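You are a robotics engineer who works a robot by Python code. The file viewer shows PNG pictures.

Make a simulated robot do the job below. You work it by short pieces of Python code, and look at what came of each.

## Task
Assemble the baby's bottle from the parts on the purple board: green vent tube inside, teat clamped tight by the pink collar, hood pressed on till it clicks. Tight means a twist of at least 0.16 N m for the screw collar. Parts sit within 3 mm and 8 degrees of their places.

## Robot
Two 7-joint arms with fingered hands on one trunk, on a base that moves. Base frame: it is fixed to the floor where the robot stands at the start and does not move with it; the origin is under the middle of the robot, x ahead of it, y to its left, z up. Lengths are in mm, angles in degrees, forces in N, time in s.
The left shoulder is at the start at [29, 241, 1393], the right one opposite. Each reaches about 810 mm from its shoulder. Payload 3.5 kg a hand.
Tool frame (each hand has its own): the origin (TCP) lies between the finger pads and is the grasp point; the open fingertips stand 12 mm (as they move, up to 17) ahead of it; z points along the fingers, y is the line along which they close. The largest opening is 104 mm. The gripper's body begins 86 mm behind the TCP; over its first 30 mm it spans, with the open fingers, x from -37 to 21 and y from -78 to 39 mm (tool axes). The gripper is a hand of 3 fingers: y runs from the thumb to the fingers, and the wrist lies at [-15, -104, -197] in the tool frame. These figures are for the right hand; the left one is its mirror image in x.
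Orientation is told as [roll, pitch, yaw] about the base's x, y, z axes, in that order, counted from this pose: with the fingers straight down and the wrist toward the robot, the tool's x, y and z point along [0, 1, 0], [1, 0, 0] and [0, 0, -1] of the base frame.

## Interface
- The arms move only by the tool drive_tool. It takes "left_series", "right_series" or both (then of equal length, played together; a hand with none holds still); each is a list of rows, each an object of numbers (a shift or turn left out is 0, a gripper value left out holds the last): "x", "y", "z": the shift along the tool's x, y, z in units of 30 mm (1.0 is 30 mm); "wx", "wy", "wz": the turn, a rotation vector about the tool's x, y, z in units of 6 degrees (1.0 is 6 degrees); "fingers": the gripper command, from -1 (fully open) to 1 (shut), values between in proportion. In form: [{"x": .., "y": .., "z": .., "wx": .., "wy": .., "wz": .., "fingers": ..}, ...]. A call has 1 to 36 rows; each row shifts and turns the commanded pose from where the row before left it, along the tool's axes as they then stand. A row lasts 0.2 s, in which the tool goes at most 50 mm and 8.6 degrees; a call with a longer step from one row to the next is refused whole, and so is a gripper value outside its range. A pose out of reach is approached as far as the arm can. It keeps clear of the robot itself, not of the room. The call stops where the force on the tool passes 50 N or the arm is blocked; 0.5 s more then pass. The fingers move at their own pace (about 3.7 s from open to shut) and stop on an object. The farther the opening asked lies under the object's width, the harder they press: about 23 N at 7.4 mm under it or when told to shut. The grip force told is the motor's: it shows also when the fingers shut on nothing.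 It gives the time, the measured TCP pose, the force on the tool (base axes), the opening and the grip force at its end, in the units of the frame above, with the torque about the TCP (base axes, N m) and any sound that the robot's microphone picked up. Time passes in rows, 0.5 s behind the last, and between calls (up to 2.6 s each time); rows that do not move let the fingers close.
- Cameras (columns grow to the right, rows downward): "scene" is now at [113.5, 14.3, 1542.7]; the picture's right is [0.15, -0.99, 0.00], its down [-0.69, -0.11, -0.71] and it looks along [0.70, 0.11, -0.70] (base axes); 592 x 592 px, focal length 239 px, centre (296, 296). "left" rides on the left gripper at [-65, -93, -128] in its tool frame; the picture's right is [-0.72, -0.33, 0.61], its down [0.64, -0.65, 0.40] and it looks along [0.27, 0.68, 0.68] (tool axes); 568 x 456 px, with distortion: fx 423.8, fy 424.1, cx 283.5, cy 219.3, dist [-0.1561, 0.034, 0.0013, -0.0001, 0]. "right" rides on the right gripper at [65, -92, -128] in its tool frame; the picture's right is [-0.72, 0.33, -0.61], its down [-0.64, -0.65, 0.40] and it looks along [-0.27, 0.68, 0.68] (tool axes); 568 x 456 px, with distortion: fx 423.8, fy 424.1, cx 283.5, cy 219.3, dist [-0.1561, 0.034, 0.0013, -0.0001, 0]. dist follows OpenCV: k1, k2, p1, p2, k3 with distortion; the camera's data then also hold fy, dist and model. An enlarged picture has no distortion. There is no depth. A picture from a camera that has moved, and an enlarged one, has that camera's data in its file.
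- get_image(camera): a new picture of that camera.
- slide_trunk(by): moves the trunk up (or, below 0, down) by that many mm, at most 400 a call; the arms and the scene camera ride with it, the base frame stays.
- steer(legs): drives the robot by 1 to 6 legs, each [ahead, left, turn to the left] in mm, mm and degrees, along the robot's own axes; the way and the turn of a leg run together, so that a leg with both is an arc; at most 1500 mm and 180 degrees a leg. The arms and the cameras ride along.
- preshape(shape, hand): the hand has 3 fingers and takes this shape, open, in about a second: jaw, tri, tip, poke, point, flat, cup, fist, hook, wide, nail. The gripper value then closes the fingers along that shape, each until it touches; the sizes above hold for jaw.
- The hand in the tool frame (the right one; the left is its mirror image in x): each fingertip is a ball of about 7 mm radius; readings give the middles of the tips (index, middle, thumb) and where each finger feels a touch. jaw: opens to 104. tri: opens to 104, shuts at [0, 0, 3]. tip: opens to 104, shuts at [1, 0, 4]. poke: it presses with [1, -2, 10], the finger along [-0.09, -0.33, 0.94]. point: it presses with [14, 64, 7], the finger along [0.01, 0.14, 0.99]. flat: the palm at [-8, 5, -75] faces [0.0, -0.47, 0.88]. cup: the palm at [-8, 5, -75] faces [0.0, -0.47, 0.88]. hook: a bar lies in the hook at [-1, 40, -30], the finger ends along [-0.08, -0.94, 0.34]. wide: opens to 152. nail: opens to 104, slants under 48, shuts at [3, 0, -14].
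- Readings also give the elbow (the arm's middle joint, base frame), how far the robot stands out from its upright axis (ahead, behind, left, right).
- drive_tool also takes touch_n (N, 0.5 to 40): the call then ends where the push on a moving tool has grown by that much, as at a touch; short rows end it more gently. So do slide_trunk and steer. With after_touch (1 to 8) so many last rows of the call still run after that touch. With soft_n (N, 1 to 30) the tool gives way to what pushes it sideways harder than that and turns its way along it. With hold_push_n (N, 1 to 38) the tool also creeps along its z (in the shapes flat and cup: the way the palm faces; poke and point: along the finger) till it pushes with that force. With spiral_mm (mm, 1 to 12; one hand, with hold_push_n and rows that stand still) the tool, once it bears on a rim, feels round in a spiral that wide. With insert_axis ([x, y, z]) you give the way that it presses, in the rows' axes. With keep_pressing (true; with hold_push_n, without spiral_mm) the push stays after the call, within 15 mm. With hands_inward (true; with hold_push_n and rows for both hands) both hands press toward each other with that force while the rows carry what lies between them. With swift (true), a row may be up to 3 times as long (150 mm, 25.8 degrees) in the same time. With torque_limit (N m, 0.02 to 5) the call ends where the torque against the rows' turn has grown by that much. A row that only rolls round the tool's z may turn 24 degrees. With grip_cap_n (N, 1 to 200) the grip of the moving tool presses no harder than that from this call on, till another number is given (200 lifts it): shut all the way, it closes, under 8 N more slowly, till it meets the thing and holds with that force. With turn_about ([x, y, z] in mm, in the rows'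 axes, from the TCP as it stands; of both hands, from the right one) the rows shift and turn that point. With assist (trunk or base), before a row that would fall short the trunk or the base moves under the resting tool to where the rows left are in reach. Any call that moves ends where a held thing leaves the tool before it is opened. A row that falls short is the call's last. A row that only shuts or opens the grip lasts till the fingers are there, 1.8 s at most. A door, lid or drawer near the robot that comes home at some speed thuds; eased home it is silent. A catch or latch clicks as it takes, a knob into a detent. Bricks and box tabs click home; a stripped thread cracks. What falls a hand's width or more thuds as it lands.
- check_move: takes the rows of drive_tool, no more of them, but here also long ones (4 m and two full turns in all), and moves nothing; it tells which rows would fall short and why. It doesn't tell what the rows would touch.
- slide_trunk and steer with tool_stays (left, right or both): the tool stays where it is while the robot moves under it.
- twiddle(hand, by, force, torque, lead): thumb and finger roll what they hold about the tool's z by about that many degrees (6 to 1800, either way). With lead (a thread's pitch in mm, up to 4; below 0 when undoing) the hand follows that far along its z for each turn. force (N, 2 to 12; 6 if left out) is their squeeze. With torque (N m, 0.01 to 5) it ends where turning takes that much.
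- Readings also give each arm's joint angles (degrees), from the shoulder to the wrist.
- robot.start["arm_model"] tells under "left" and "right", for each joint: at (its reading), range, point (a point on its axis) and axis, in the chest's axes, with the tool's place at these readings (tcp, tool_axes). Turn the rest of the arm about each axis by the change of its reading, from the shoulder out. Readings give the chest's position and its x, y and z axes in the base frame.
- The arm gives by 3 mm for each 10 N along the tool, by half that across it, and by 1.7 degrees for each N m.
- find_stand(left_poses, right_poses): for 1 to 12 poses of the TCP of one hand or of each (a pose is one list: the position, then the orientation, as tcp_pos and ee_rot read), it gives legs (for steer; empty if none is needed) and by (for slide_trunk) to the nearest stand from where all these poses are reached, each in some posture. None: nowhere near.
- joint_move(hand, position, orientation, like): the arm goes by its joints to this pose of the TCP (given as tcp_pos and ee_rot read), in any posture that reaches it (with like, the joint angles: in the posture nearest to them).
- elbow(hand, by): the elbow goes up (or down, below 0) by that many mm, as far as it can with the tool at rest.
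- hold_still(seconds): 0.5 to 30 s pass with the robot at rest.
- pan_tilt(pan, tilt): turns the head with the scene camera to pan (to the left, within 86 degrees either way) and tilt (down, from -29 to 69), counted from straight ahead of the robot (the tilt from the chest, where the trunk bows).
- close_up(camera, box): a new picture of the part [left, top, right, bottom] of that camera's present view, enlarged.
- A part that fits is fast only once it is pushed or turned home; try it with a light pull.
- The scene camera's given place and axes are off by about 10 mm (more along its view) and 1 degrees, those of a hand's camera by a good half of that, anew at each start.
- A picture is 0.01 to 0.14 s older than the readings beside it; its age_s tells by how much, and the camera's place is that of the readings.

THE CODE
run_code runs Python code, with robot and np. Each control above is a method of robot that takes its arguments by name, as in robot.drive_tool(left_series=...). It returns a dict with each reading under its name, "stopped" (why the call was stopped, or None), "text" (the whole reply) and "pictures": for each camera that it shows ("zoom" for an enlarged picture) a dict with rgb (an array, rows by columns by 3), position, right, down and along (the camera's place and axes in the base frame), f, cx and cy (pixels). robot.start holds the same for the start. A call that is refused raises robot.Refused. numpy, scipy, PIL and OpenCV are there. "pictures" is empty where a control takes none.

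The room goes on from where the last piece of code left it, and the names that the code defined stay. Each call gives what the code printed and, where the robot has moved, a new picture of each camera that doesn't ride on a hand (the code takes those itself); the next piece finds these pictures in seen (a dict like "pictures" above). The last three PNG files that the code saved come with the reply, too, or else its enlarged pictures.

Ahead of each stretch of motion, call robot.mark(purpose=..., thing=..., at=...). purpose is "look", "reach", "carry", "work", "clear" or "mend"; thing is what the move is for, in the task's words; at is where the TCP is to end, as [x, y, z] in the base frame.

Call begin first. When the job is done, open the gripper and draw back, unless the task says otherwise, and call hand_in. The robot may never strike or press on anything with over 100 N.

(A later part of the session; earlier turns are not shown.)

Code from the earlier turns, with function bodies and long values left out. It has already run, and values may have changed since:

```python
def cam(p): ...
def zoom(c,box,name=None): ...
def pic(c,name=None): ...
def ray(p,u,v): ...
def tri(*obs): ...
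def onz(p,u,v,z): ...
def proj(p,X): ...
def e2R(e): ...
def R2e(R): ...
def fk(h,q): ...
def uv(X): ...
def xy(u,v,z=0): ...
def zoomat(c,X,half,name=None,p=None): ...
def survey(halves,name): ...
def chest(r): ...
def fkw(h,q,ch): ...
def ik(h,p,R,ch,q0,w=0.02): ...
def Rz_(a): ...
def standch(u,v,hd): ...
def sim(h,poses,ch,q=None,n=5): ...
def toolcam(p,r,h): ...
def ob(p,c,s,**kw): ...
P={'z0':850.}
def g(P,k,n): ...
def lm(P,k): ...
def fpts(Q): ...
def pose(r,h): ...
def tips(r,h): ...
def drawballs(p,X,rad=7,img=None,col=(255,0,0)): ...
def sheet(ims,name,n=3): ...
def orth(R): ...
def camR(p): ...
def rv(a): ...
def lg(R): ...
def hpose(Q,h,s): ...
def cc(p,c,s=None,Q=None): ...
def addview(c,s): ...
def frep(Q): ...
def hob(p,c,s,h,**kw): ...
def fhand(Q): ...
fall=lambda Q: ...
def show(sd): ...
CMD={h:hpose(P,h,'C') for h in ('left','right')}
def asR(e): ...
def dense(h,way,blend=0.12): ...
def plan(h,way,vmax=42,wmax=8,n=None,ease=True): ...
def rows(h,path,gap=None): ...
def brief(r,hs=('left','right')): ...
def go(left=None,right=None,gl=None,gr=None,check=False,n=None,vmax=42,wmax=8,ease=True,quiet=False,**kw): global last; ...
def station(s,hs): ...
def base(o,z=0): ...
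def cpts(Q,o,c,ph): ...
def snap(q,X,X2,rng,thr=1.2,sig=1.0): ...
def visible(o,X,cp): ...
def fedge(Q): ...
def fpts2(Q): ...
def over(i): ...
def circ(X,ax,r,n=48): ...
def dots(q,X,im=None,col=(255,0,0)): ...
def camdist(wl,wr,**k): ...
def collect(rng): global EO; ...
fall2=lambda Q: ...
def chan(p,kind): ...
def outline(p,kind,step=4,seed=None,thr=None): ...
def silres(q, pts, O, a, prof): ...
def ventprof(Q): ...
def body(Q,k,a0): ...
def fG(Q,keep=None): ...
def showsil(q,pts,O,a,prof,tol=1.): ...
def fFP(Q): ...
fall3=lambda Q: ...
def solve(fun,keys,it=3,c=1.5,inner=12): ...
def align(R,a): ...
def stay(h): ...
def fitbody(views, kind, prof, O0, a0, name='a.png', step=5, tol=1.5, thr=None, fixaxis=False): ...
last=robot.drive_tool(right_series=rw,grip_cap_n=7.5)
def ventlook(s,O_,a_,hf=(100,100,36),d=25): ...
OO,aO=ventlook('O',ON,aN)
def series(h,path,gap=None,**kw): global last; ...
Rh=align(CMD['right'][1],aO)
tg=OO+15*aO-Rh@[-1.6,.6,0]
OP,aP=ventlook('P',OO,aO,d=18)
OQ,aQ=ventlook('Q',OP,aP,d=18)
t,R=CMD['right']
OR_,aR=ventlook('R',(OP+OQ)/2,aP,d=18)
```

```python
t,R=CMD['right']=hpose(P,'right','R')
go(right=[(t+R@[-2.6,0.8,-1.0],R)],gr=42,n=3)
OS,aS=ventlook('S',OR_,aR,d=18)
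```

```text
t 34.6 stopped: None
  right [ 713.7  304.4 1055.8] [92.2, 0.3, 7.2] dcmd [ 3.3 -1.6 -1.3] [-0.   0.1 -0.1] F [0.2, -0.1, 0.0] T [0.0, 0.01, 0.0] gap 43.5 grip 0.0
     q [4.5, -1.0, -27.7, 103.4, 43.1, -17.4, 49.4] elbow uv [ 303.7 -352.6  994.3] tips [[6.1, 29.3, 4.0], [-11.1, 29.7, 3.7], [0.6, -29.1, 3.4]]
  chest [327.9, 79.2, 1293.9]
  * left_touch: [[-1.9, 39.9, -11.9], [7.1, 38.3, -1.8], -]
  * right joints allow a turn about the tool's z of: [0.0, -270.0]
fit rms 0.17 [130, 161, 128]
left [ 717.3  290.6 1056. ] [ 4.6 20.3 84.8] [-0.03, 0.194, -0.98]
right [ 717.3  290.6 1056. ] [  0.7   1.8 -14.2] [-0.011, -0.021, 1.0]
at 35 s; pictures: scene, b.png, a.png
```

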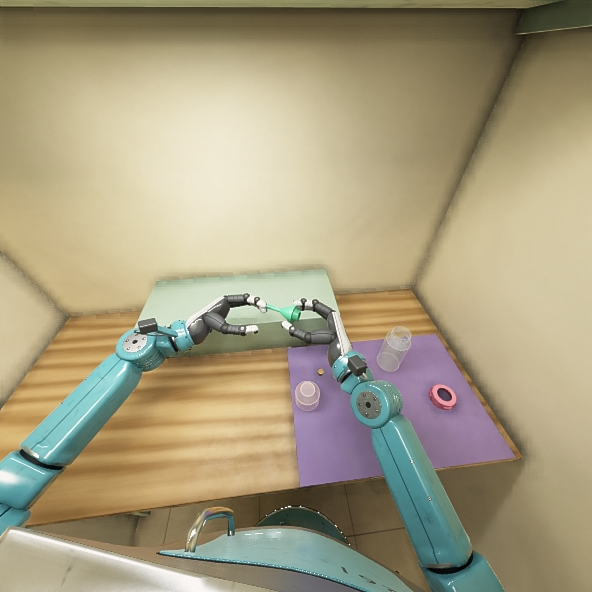

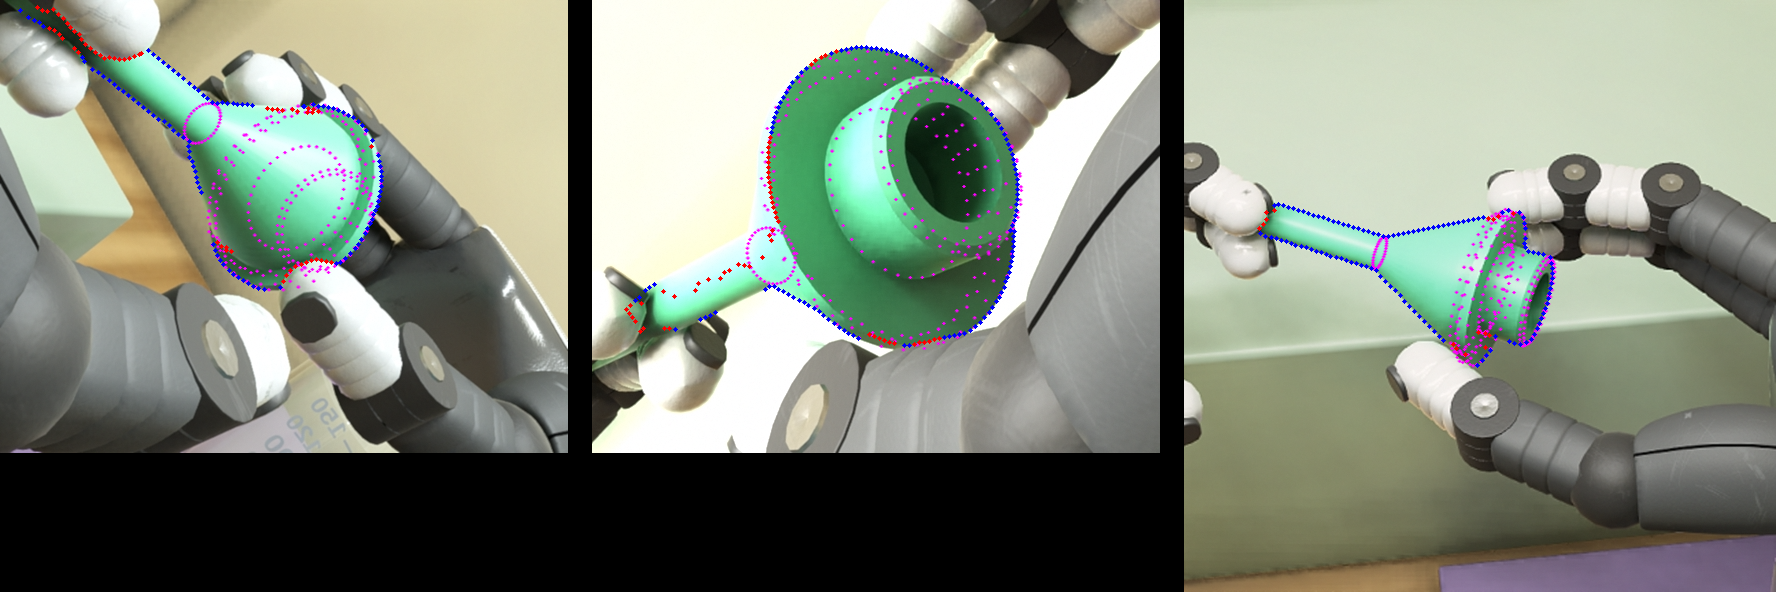

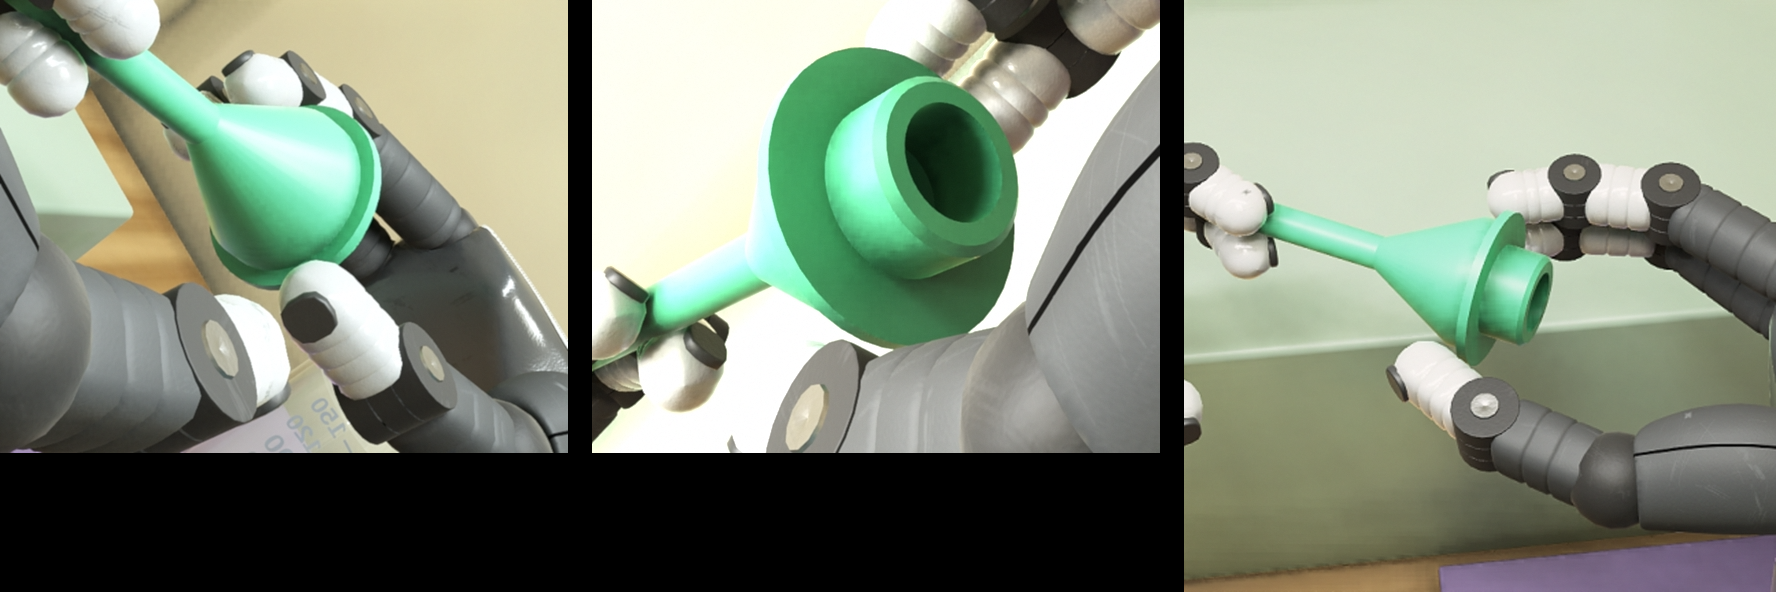

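```python
t,R=CMD['right']=hpose(P,'right','S');CMD['left']=hpose(P,'left','S')
series('right',plan('right',[(t+R@[0.8,0.6,2.5],R)],n=3),gap=27)
tl=CMD['left'][0]
robot.mark(purpose='mend',thing='green vent tube (slide the left fingers off it)',at=(tl+65*aS).tolist())
series('left',plan('left',[(tl+14*aS,None)],n=5),touch_n=22);brief(last,['right'])
OT_,aT_=ventlook('T',OS,aS,d=18)
```

```text
t 36.4 stopped: None
  right [ 712.4  307.2 1054.7] [92.3, 0.3, 7.2] dcmd [-1.6  0.3 -2. ] [ 0.1  0.  -0. ] F [-1.4, 3.1, 0.7] T [0.02, 0.01, -0.07] gap 27.9 grip 6.9
     q [4.6, -1.6, -27.8, 103.0, 42.7, -17.4, 49.3] elbow uv [ 301.6 -349.7  992.1] tips [[6.0, 22.3, 3.7], [-11.7, 18.1, 2.9], [0.0, -19.7, 2.3]]
  chest [327.9, 79.2, 1293.9]
  * left_touch: [[-2.7, 39.9, -13.0], [7.2, 38.3, -2.9], -]
  * right_touch: [[3.8, 19.2, -1.1], [-8.7, 14.6, 1.3], [0.0, -17.4, -5.0]]
  * right joints allow a turn about the tool's z of: [0.0, -270.0]
t 37.9 stopped: None
  left [ 665.8  370.3 1060.3] [-90.1, 0.2, 18.6] dcmd [-1.9 -7.2 -0.5] [-0.   0.1 -1. ] F [1.9, -9.2, -0.6] T [-0.01, 0.02, -0.36] gap 45.3 grip 0.0
     q [3.7, 33.6, -8.1, 102.7, 116.6, -41.6, 9.3] elbow uv [ 463.7  252.8 1036.7] tips [[-5.7, 27.8, 3.9], [11.3, 30.8, 3.8], [0.1, -31.3, 3.1]]
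  chest [327.8, 79.2, 1293.9]
  * left_touch: [[-1.7, 39.1, -11.4], [6.9, 38.9, -1.9], -]
  * right_touch: [[4.9, 20.3, -0.1], [-8.9, 17.0, 0.1], [-0.7, -18.6, 0.0]]
  * left joints allow a turn about the tool's z of: [100.0, -170.0]
t 37.9 stopped: None
  right [ 711.3  310.8 1056.3] [92.1, 0.4, 7.5] dcmd [-2.7  3.9 -0.4] [-0.1  0.1  0.3] F [-2.6, 8.3, 0.3] T [-0.01, 0.01, 0.05] gap 30.3 grip 7.5
     q [4.7, -1.9, -28.1, 102.7, 42.7, -17.5, 49.3] elbow uv [ 302.  -345.7  991.9] tips [[6.6, 22.9, 4.3], [-11.3, 20.0, 4.5], [0.1, -23.5, 3.3]]
  chest [327.8, 79.2, 1293.9]
  * left_touch: [[-1.7, 39.1, -11.4], [6.9, 38.9, -1.9], -]
  * right_touch: [[4.9, 20.3, -0.1], [-8.9, 17.0, 0.1], [-0.7, -18.6, 0.0]]
  * left joints allow a turn about the tool's z of: [100.0, -170.0]
fit rms 0.24 [98, 134, 117]
left [ 712.9  296.8 1056.1] [ 4.2 21.2 84.7] [-0.019, 0.194, -0.981]
right [ 712.9  296.8 1056.1] [  0.4  -0.3 -14.1] [-0.02, 0.001, 1.0]
at 38 s; pictures: scene, b.png, a.png
```

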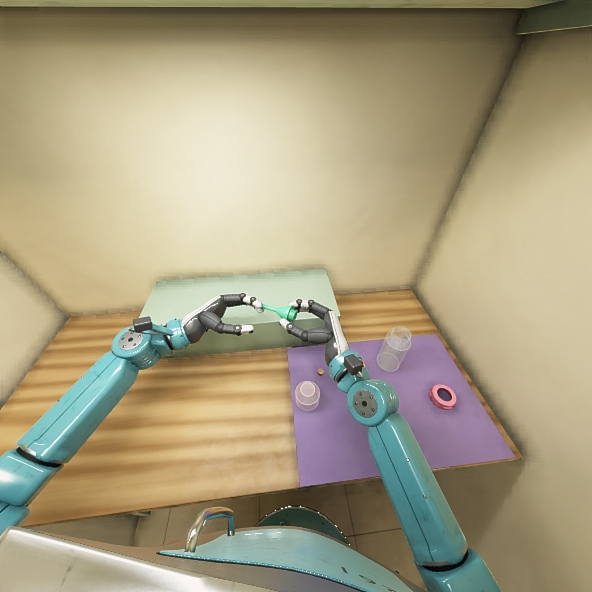

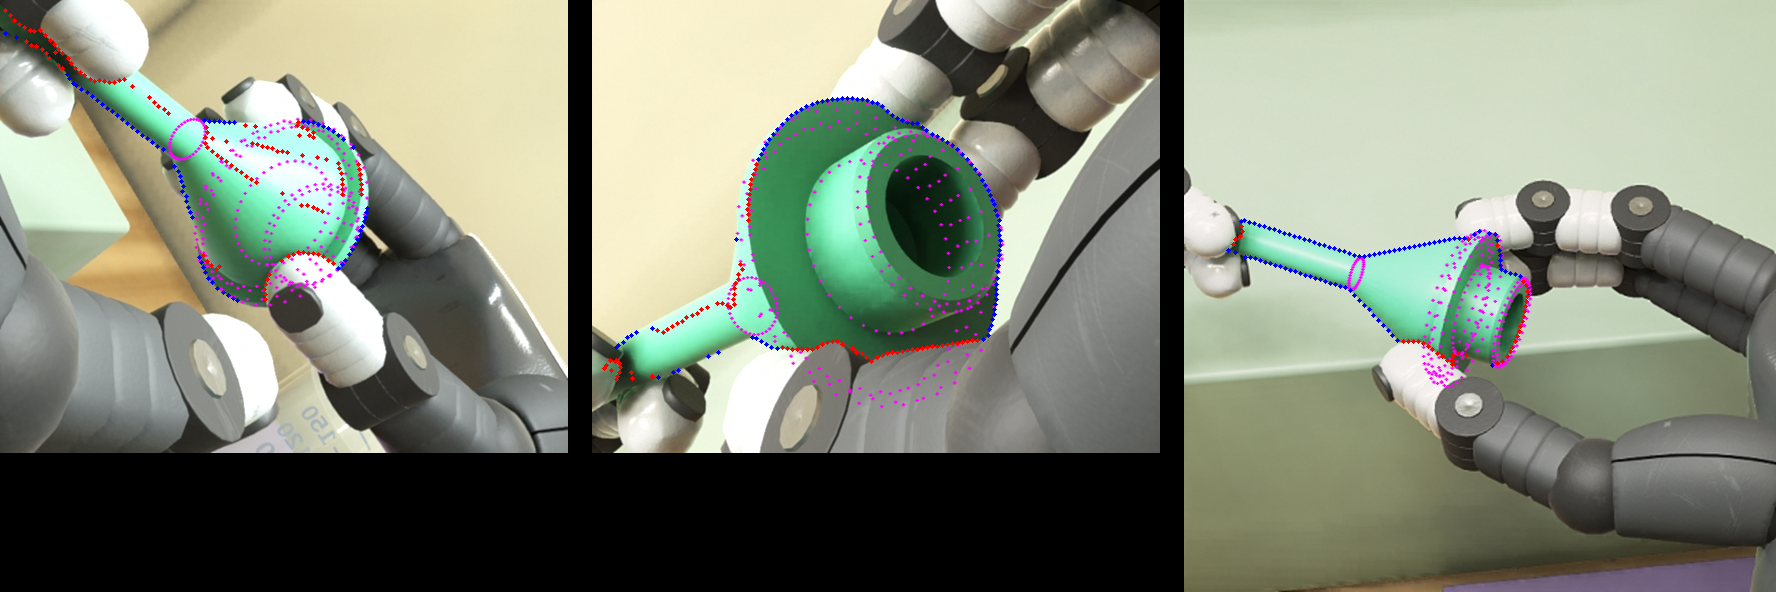

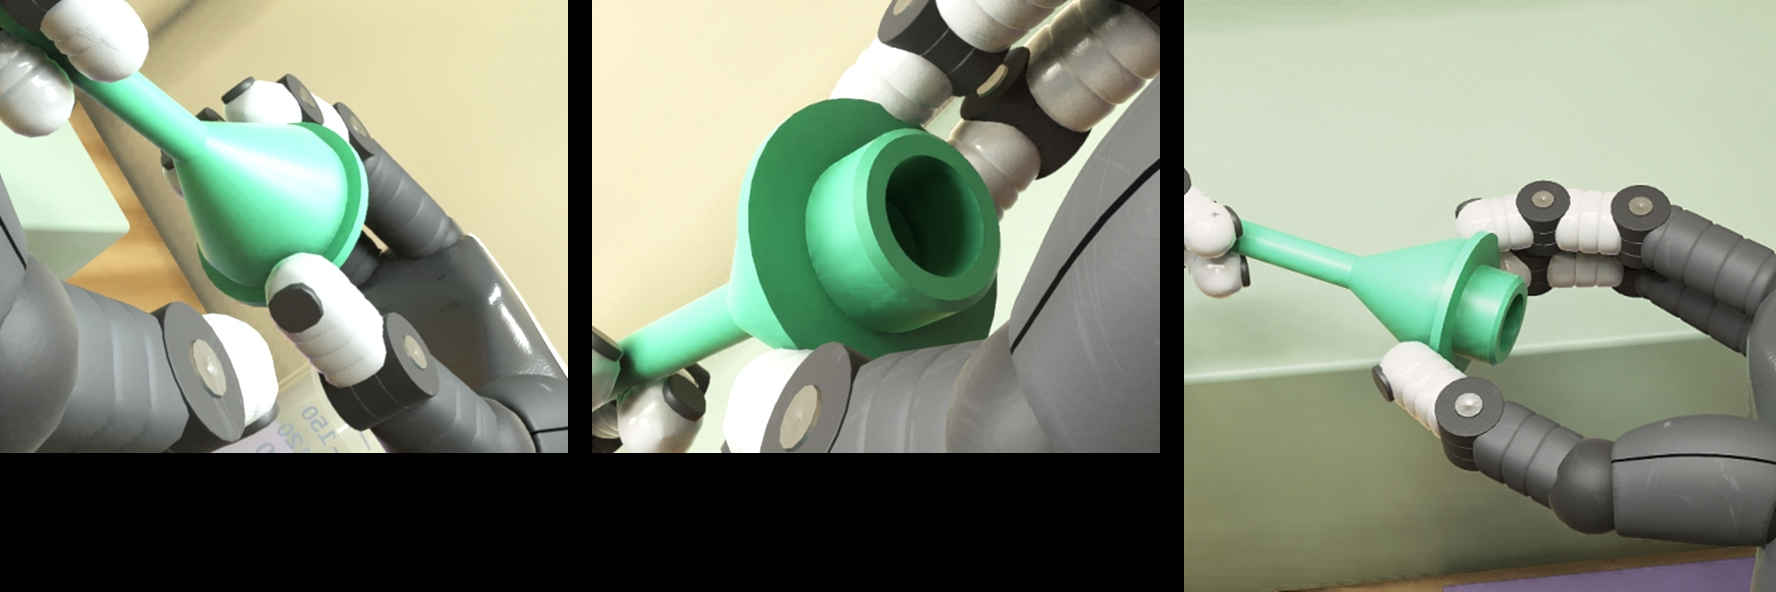

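```python
t,R=CMD['right']
Oexp=OS+14*aS+R@[0,1,0];tg=Oexp-R@[-1,0.8,-11.3]
print(R.T@(tg-t))
robot.mark(purpose='mend',thing='green vent tube (hold it by the rim of its flange)',at=tg.tolist())
series('right',plan('right',[(tg,R)],n=3),gap=[30,36,44])
OU,aU=ventlook('U',Oexp,aS,d=18)
```

```text
[0.8 1.1 8.6]
t 39.0 stopped: None
  right [ 713.7  315.1 1057.8] [92.1, 0.2, 7.2] dcmd [-0.3 -0.5  0. ] [-0.1 -0.1  0. ] F [0.1, 0.0, 0.4] T [-0.01, -0.03, -0.02] gap 45.8 grip 0.1
     q [5.9, -1.6, -29.1, 102.0, 39.2, -16.6, 53.3] elbow uv [ 307.4 -351.6  991.6] tips [[6.7, 29.7, 4.0], [-10.6, 30.3, 2.1], [-0.2, -31.6, 1.9]]
  chest [327.8, 79.3, 1293.8]
  * left_touch: [[-2.2, 39.8, -11.5], [6.1, 42.6, -10.3], -]
  * right joints allow a turn about the tool's z of: [0.0, -270.0]
fit rms 0.32 [114, 181, 129]
left [ 717.6  304.8 1055.9] [ 3.7 23.6 85.1] [-0.008, 0.188, -0.982]
right [ 717.6  304.8 1055.9] [ -1.5   2.6 -10.8] [-0.029, -0.028, 0.999]
at 39 s; pictures: scene, b.png, a.png
```

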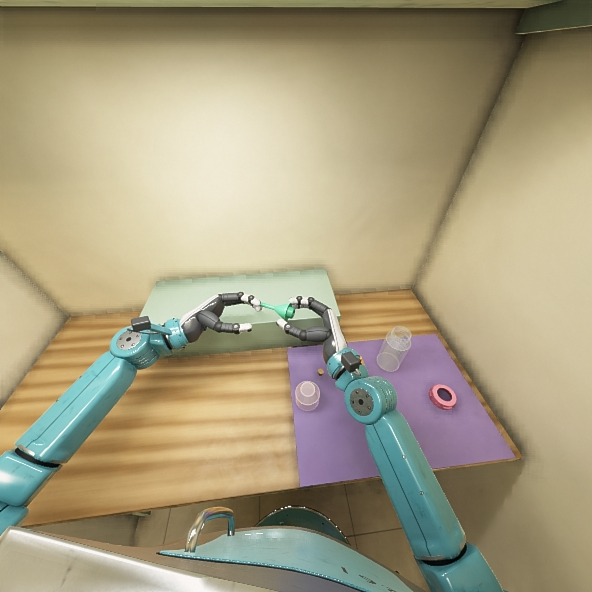

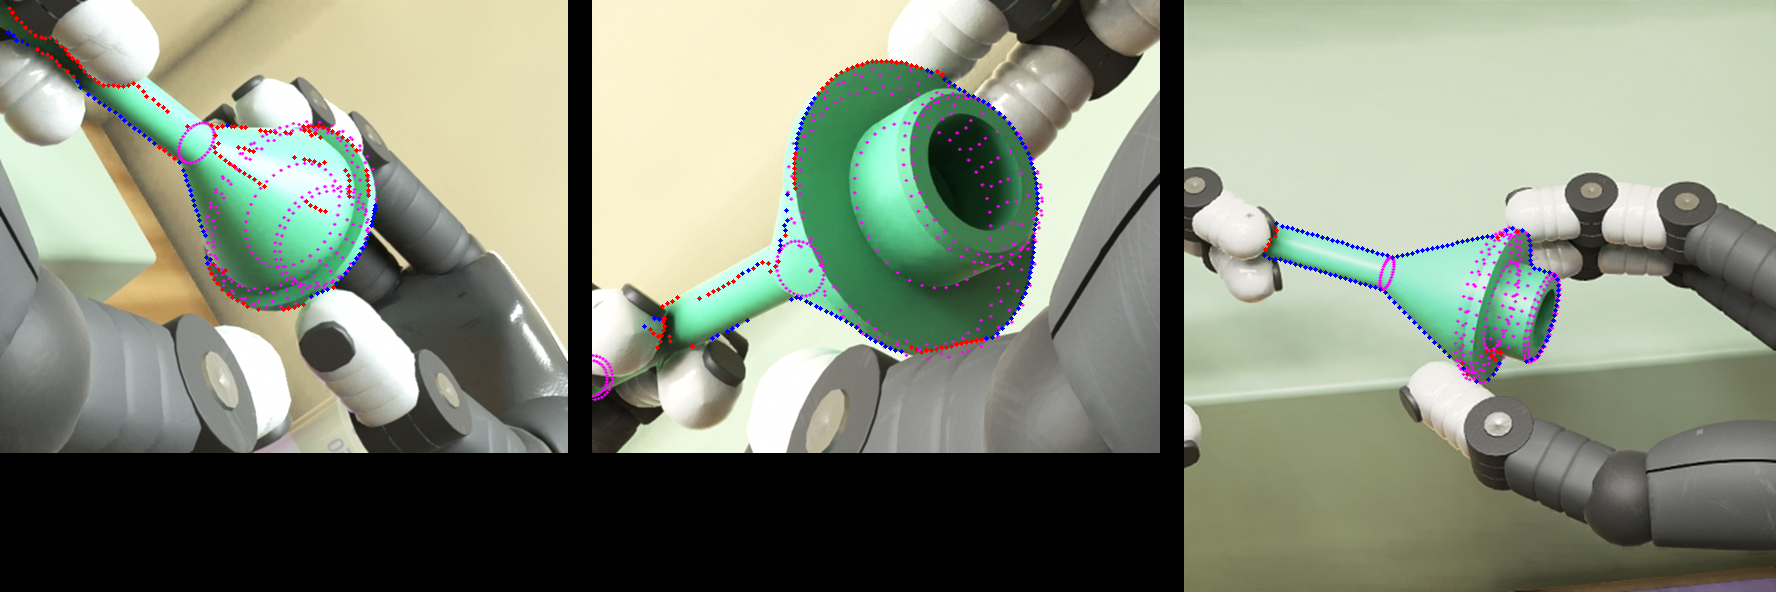

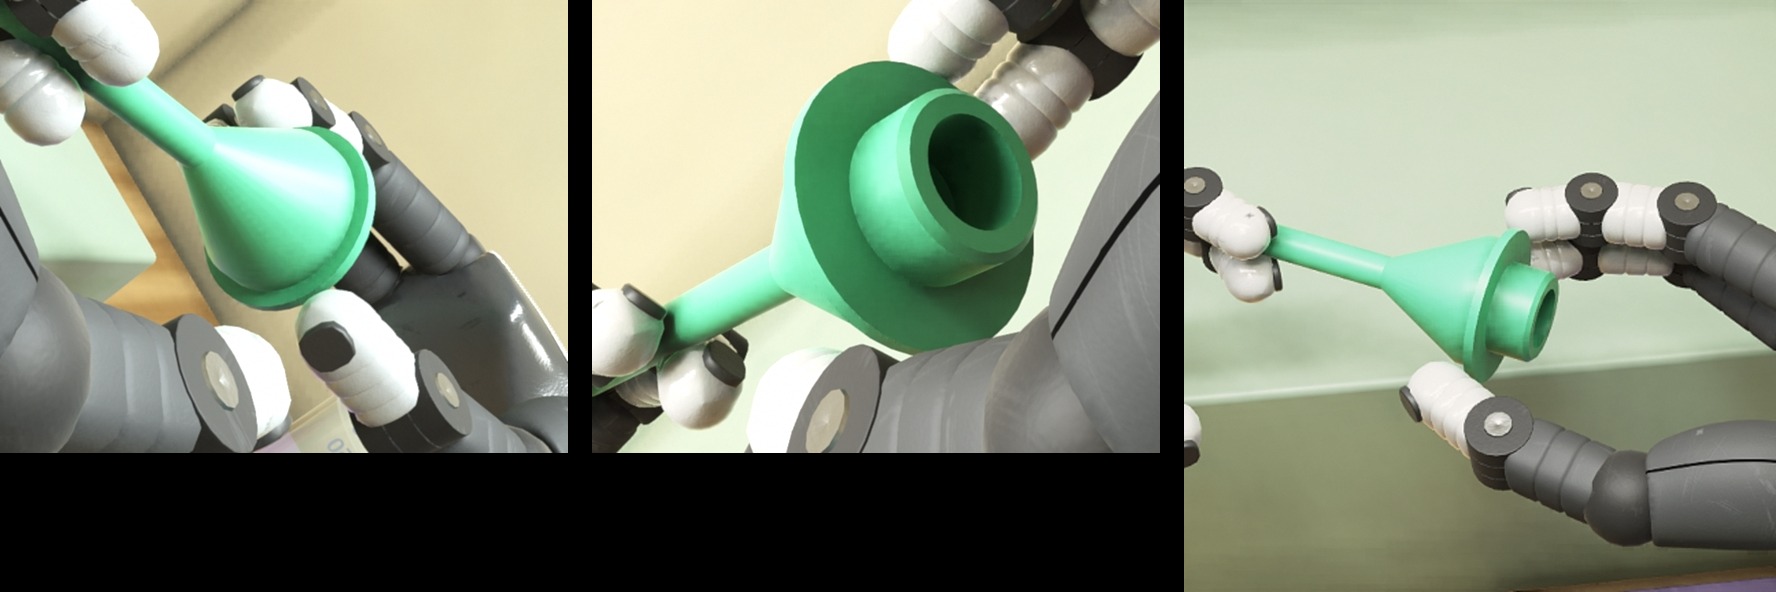

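```python
t,R=CMD['right']
series('right',[(t+R@[-0.7,1.0,0.2],R)]*5,gap=0,grip_cap_n=14)
OV,aV=ventlook('V',OU,aU,d=18)
```

```text
t 40.5 stopped: None
  right [ 712.8  316.9 1055.7] [92.1, 0.3, 7.3] dcmd [-2.2  0.9 -1.4] [-0.1 -0.   0.1] F [-2.0, 2.9, 2.0] T [0.0, 0.01, 0.02] gap 33.6 grip 13.4
     q [6.1, -1.8, -29.3, 101.5, 39.2, -16.4, 53.2] elbow uv [ 309.7 -346.9  995.4] tips [[6.8, 23.4, 3.7], [-11.5, 21.8, 3.4], [0.2, -22.3, 2.5]]
  chest [327.9, 79.2, 1293.8]
  * left_mean force: [0.07, -1.31, -0.18]
  * left_touch: [[-2.2, 39.8, -10.6], [7.9, 38.6, -1.2], -]
  * right_mean force: [-0.07, 0.86, 0.13]
  * right_touch: [[5.6, 20.2, -1.7], [-8.9, 19.4, -0.9], [0.1, -19.8, -1.6]]
  * right joints allow a turn about the tool's z of: [0.0, -270.0]
fit rms 0.37 [113, 126, 115]
left [ 715.3  301.6 1056.2] [ 5.2 22.7 85.6] [-0.029, 0.185, -0.982]
right [ 715.3  301.6 1056.2] [  1.1   0.6 -15.4] [-0.008, -0.023, 1.0]
at 41 s; pictures: scene, b.png, a.png
```

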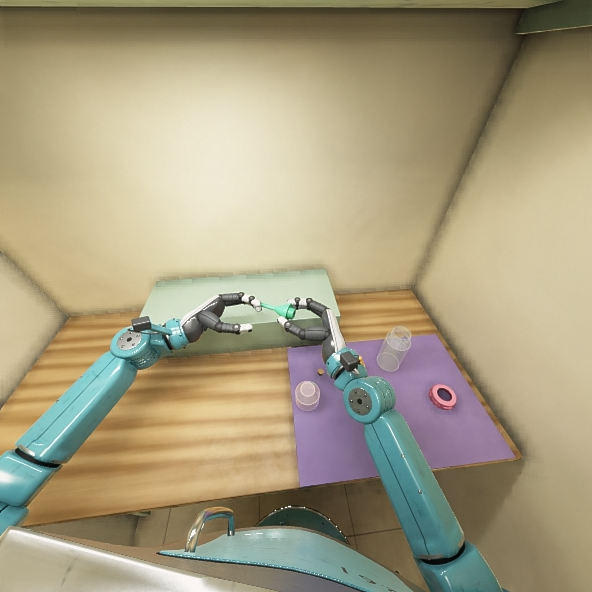

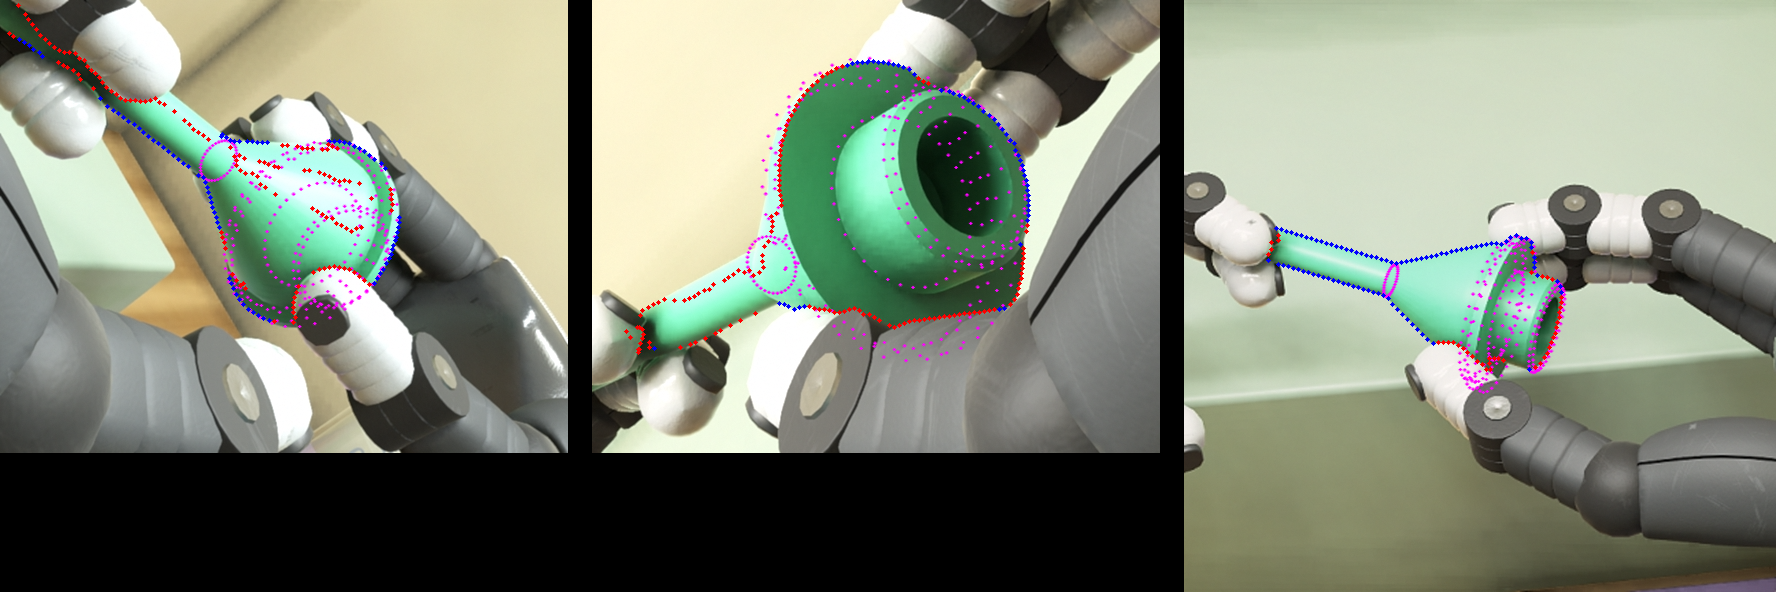

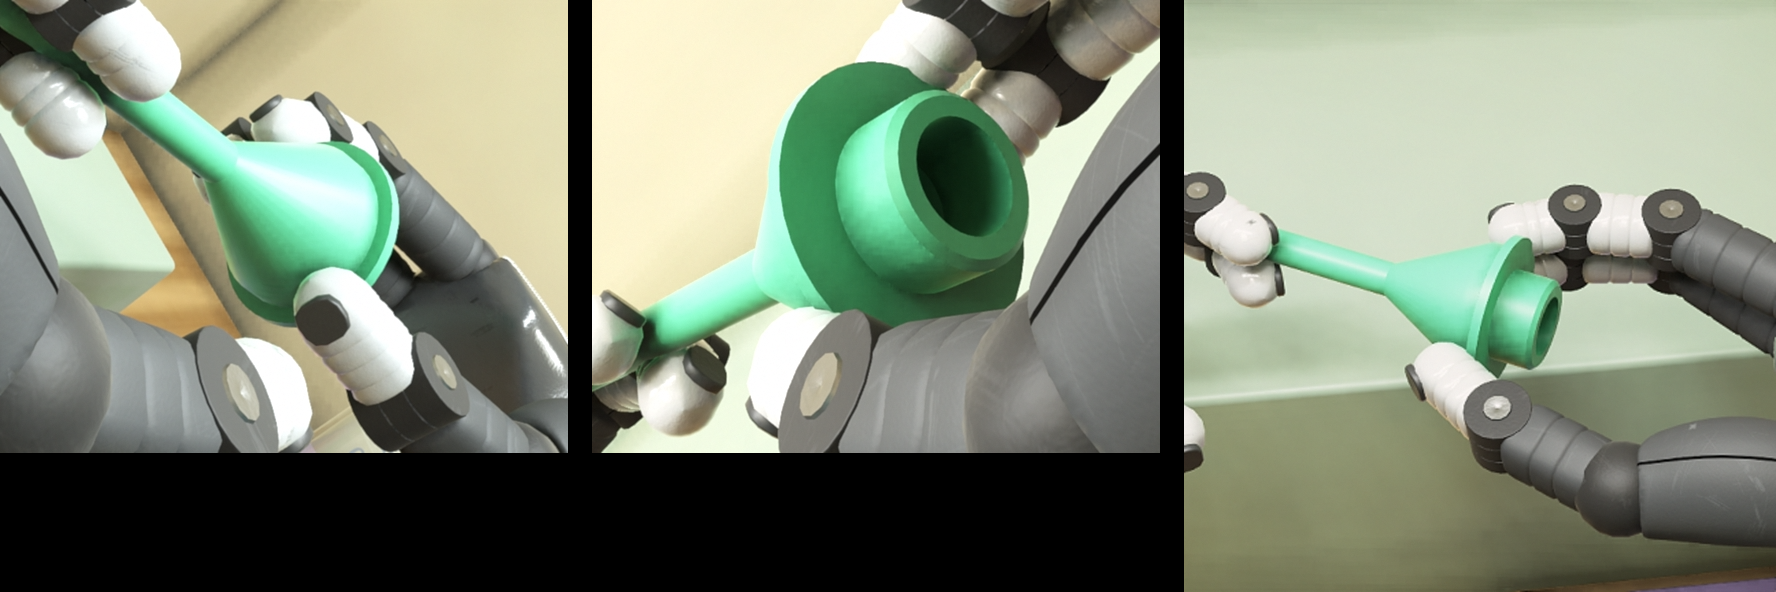

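```python
def intool(h,s,kind,prof,o0,a0,half=100,d=18,name='b.png',fixaxis=False,thr=None):
    S_=station(s,[h]);t,R=hpose(P,h,s);o0=np.array(o0,float);a0=np.array(a0,float)/np.linalg.norm(a0)
    z=zoomat(h,t+R@(o0+d*a0),half,p=S_[h])
    O_,a_=fitbody([cc(z,h,s)],kind,prof,t+R@o0,R@a0,name=name,fixaxis=fixaxis,thr=thr)
    o,a=R.T@(O_-t),R.T@a_;print('in',h,'tool',o,a.round(3).tolist());return o,a
o1,a1=intool('right','V','vent',ventprof(P),[0,.6,-15],[-.008,-.023,1],fixaxis=True,thr=.17)
last=robot.hold_still(seconds=1.0);brief(last,['right'])
o2,a2=intool('right','W','vent',ventprof(P),o1,a1,fixaxis=True,name='a.png',thr=.17)
```

```text
fit rms 0.22 [154]
in right tool [  0.4  -0.5 -16.4] [-0.008, -0.023, 1.0]
t 41.5 stopped: None
  right [ 712.7  317.4 1055.9] [92.1, 0.3, 7.3] dcmd [-2.3  1.4 -1.2] [-0.1 -0.   0.1] F [-0.2, 4.1, 0.8] T [-0.03, 0.02, -0.01] gap 30.0 grip 14.0
     q [6.1, -1.9, -29.3, 101.5, 39.1, -16.4, 53.2] elbow uv [ 312.3 -348.   992.3] tips [[6.7, 21.5, 3.8], [-11.8, 19.4, 3.5], [0.3, -20.9, 1.4]]
  chest [327.9, 79.2, 1293.8]
  * left_mean force: [0.95, -3.54, -0.97]
  * left_touch: [[-2.1, 39.8, -11.1], [5.7, 42.1, -9.8], -]
  * right_mean force: [-0.87, 3.7, 0.83]
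  * right_touch: [[6.2, 20.2, -1.0], [-9.7, 16.7, 1.4], [-0.1, -18.4, -3.0]]
fit rms 0.27 [139]
in right tool [ -0.3   0.3 -17.6] [-0.008, -0.023, 1.0]
at 42 s; pictures: scene, b.png, a.png
```

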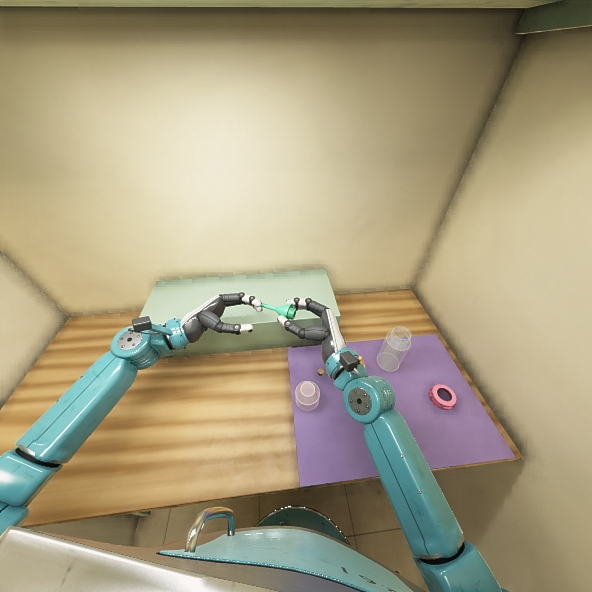

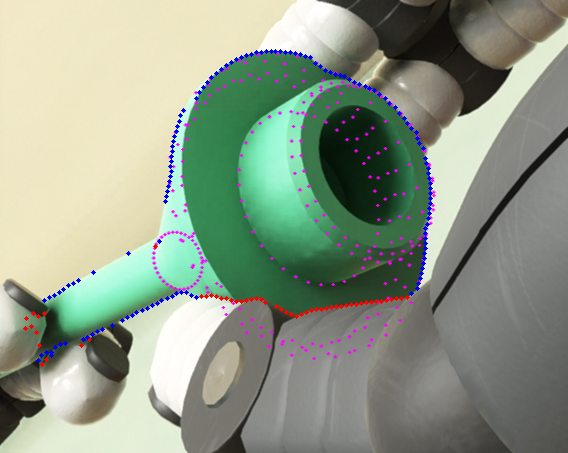

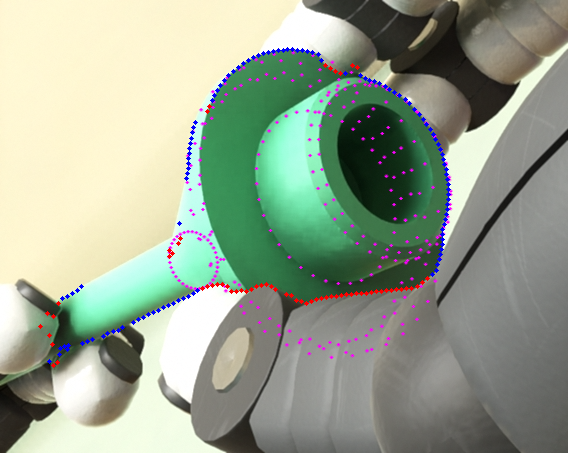

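```python
t,R=CMD['right']
series('right',[(t+R@[0,0,3],R)]+[(t+R@[0,0,6.5],R)]*4,grip_cap_n=10)
o3,a3=intool('right','X','vent',ventprof(P),o2,a2,fixaxis=True,name='a.png',thr=.17)
last=robot.hold_still(seconds=1.0);brief(last,['right'])
o4,a4=intool('right','Y','vent',ventprof(P),o3,a3,fixaxis=True,name='b.png',thr=.17)
```

```text
t 42.7 stopped: None
  right [ 712.8  324.9 1057.1] [92.1, 0.3, 7.2] dcmd [-1.4  2.5 -0.2] [-0.1 -0.   0. ] F [-0.8, 1.4, 0.4] T [-0.01, 0.02, -0.01] gap 28.2 grip 9.9
     q [7.2, -1.8, -30.6, 100.4, 35.5, -15.4, 57.4] elbow uv [ 316.5 -351.2  995. ] tips [[6.0, 18.8, 2.7], [-11.4, 18.8, 2.4], [0.3, -20.1, 2.1]]
  chest [326.9, 81.0, 1294.7]
  * left_mean force: [0.71, -2.15, -0.62]
  * left_touch: [[-2.3, 39.4, -10.8], [7.3, 42.9, -9.7], -]
  * right_mean force: [-0.83, 1.8, 0.44]
  * right_touch: [[5.4, 16.9, -1.0], [-7.6, 15.3, 1.3], [0.0, -16.7, -4.5]]
  * right joints allow a turn about the tool's z of: [0.0, -270.0]
fit rms 0.23 [125]
in right tool [ -2.    3.5 -18.9] [-0.008, -0.023, 1.0]
t 43.7 stopped: None
  right [ 712.7  324.9 1057.1] [92.1, 0.3, 7.2] dcmd [-1.5  2.5 -0.2] [-0.1 -0.   0. ] F [-0.8, 0.9, 0.6] T [0.01, -0.01, -0.03] gap 28.2 grip 10.1
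     q [7.2, -1.8, -30.6, 100.4, 35.5, -15.4, 57.4] elbow uv [ 316.5 -351.2  995. ] tips [[6.0, 18.8, 2.7], [-11.4, 18.8, 2.4], [0.3, -20.1, 2.1]]
  chest [326.8, 81.0, 1294.7]
  * left_mean force: [0.88, -1.6, -0.47]
  * left_touch: [[-1.6, 40.9, -10.9], [7.0, 43.2, -10.2], -]
  * right_mean force: [-0.58, 1.73, 0.45]
  * right_touch: [[4.8, 16.9, -0.8], [-8.1, 15.2, 1.4], [0.2, -16.7, -4.7]]
fit rms 0.26 [121]
in right tool [ -2.5   4.4 -18. ] [-0.008, -0.023, 1.0]
at 44 s; pictures: scene, a.png, b.png
```

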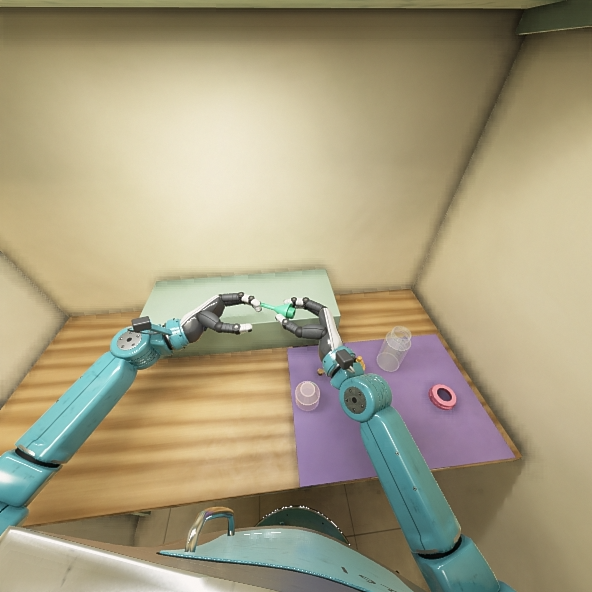

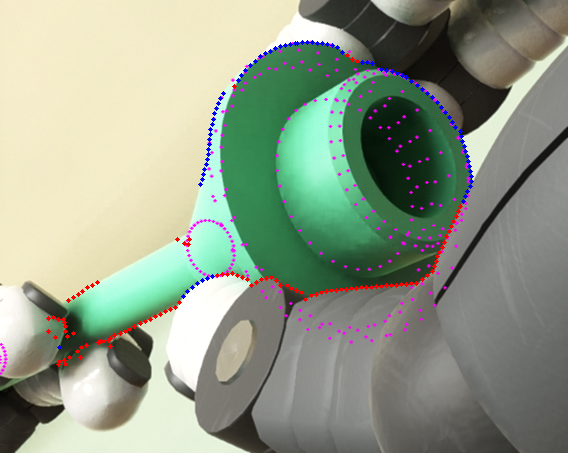

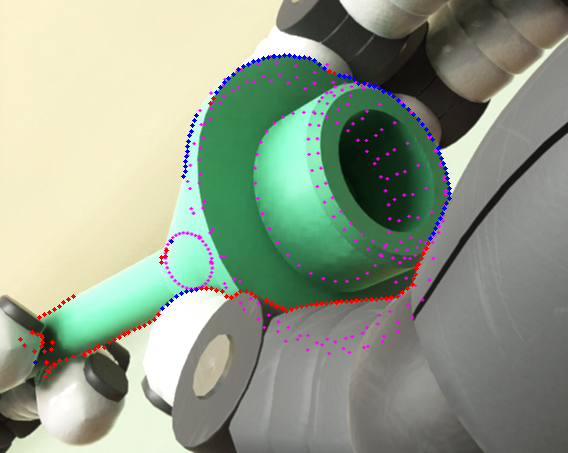

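```python
t,R=CMD['right']
series('right',[(t+R@[0,-0.5,3.5],R)]*5)
t,R=pose(last,'right')
OZ,aZ=ventlook('Z',t+R@[-2,0.5,-20],aV,d=18)
```

```text
t 45.0 stopped: None
  right [ 713.1  326.8 1056.5] [92.1, 0.3, 7.2] dcmd [-0.1  1.  -1. ] [-0.1 -0.   0. ] F [0.1, -0.1, 0.6] T [-0.02, 0.0, 0.02] gap 27.7 grip 10.0
     q [7.4, -2.3, -30.6, 100.0, 35.3, -15.5, 57.3] elbow uv [ 316. -349.  995.] tips [[6.4, 17.9, 2.8], [-11.5, 17.9, 3.1], [-0.4, -17.8, 2.3]]
  chest [326.8, 81.0, 1294.7]
  * left_mean force: [0.24, -0.99, -0.96]
  * left_touch: [[-1.4, 39.6, -11.1], [7.6, 39.3, -1.1], -]
  * right_mean force: [-0.3, 0.88, 0.71]
  * right_touch: [[4.0, 15.2, -2.5], [-8.6, 13.9, 0.2], [0.3, -14.1, -4.7]]
  * right joints allow a turn about the tool's z of: [0.0, -310.0]
fit rms 0.24 [105, 98, 112]
left [ 718.5  304.3 1054.8] [ 5.3 23.7 84.9] [-0.036, 0.161, -0.986]
right [ 718.5  304.3 1054.8] [ -0.9   2.6 -23.1] [-0.0, -0.053, 0.999]
at 45 s; pictures: scene, b.png, a.png
```

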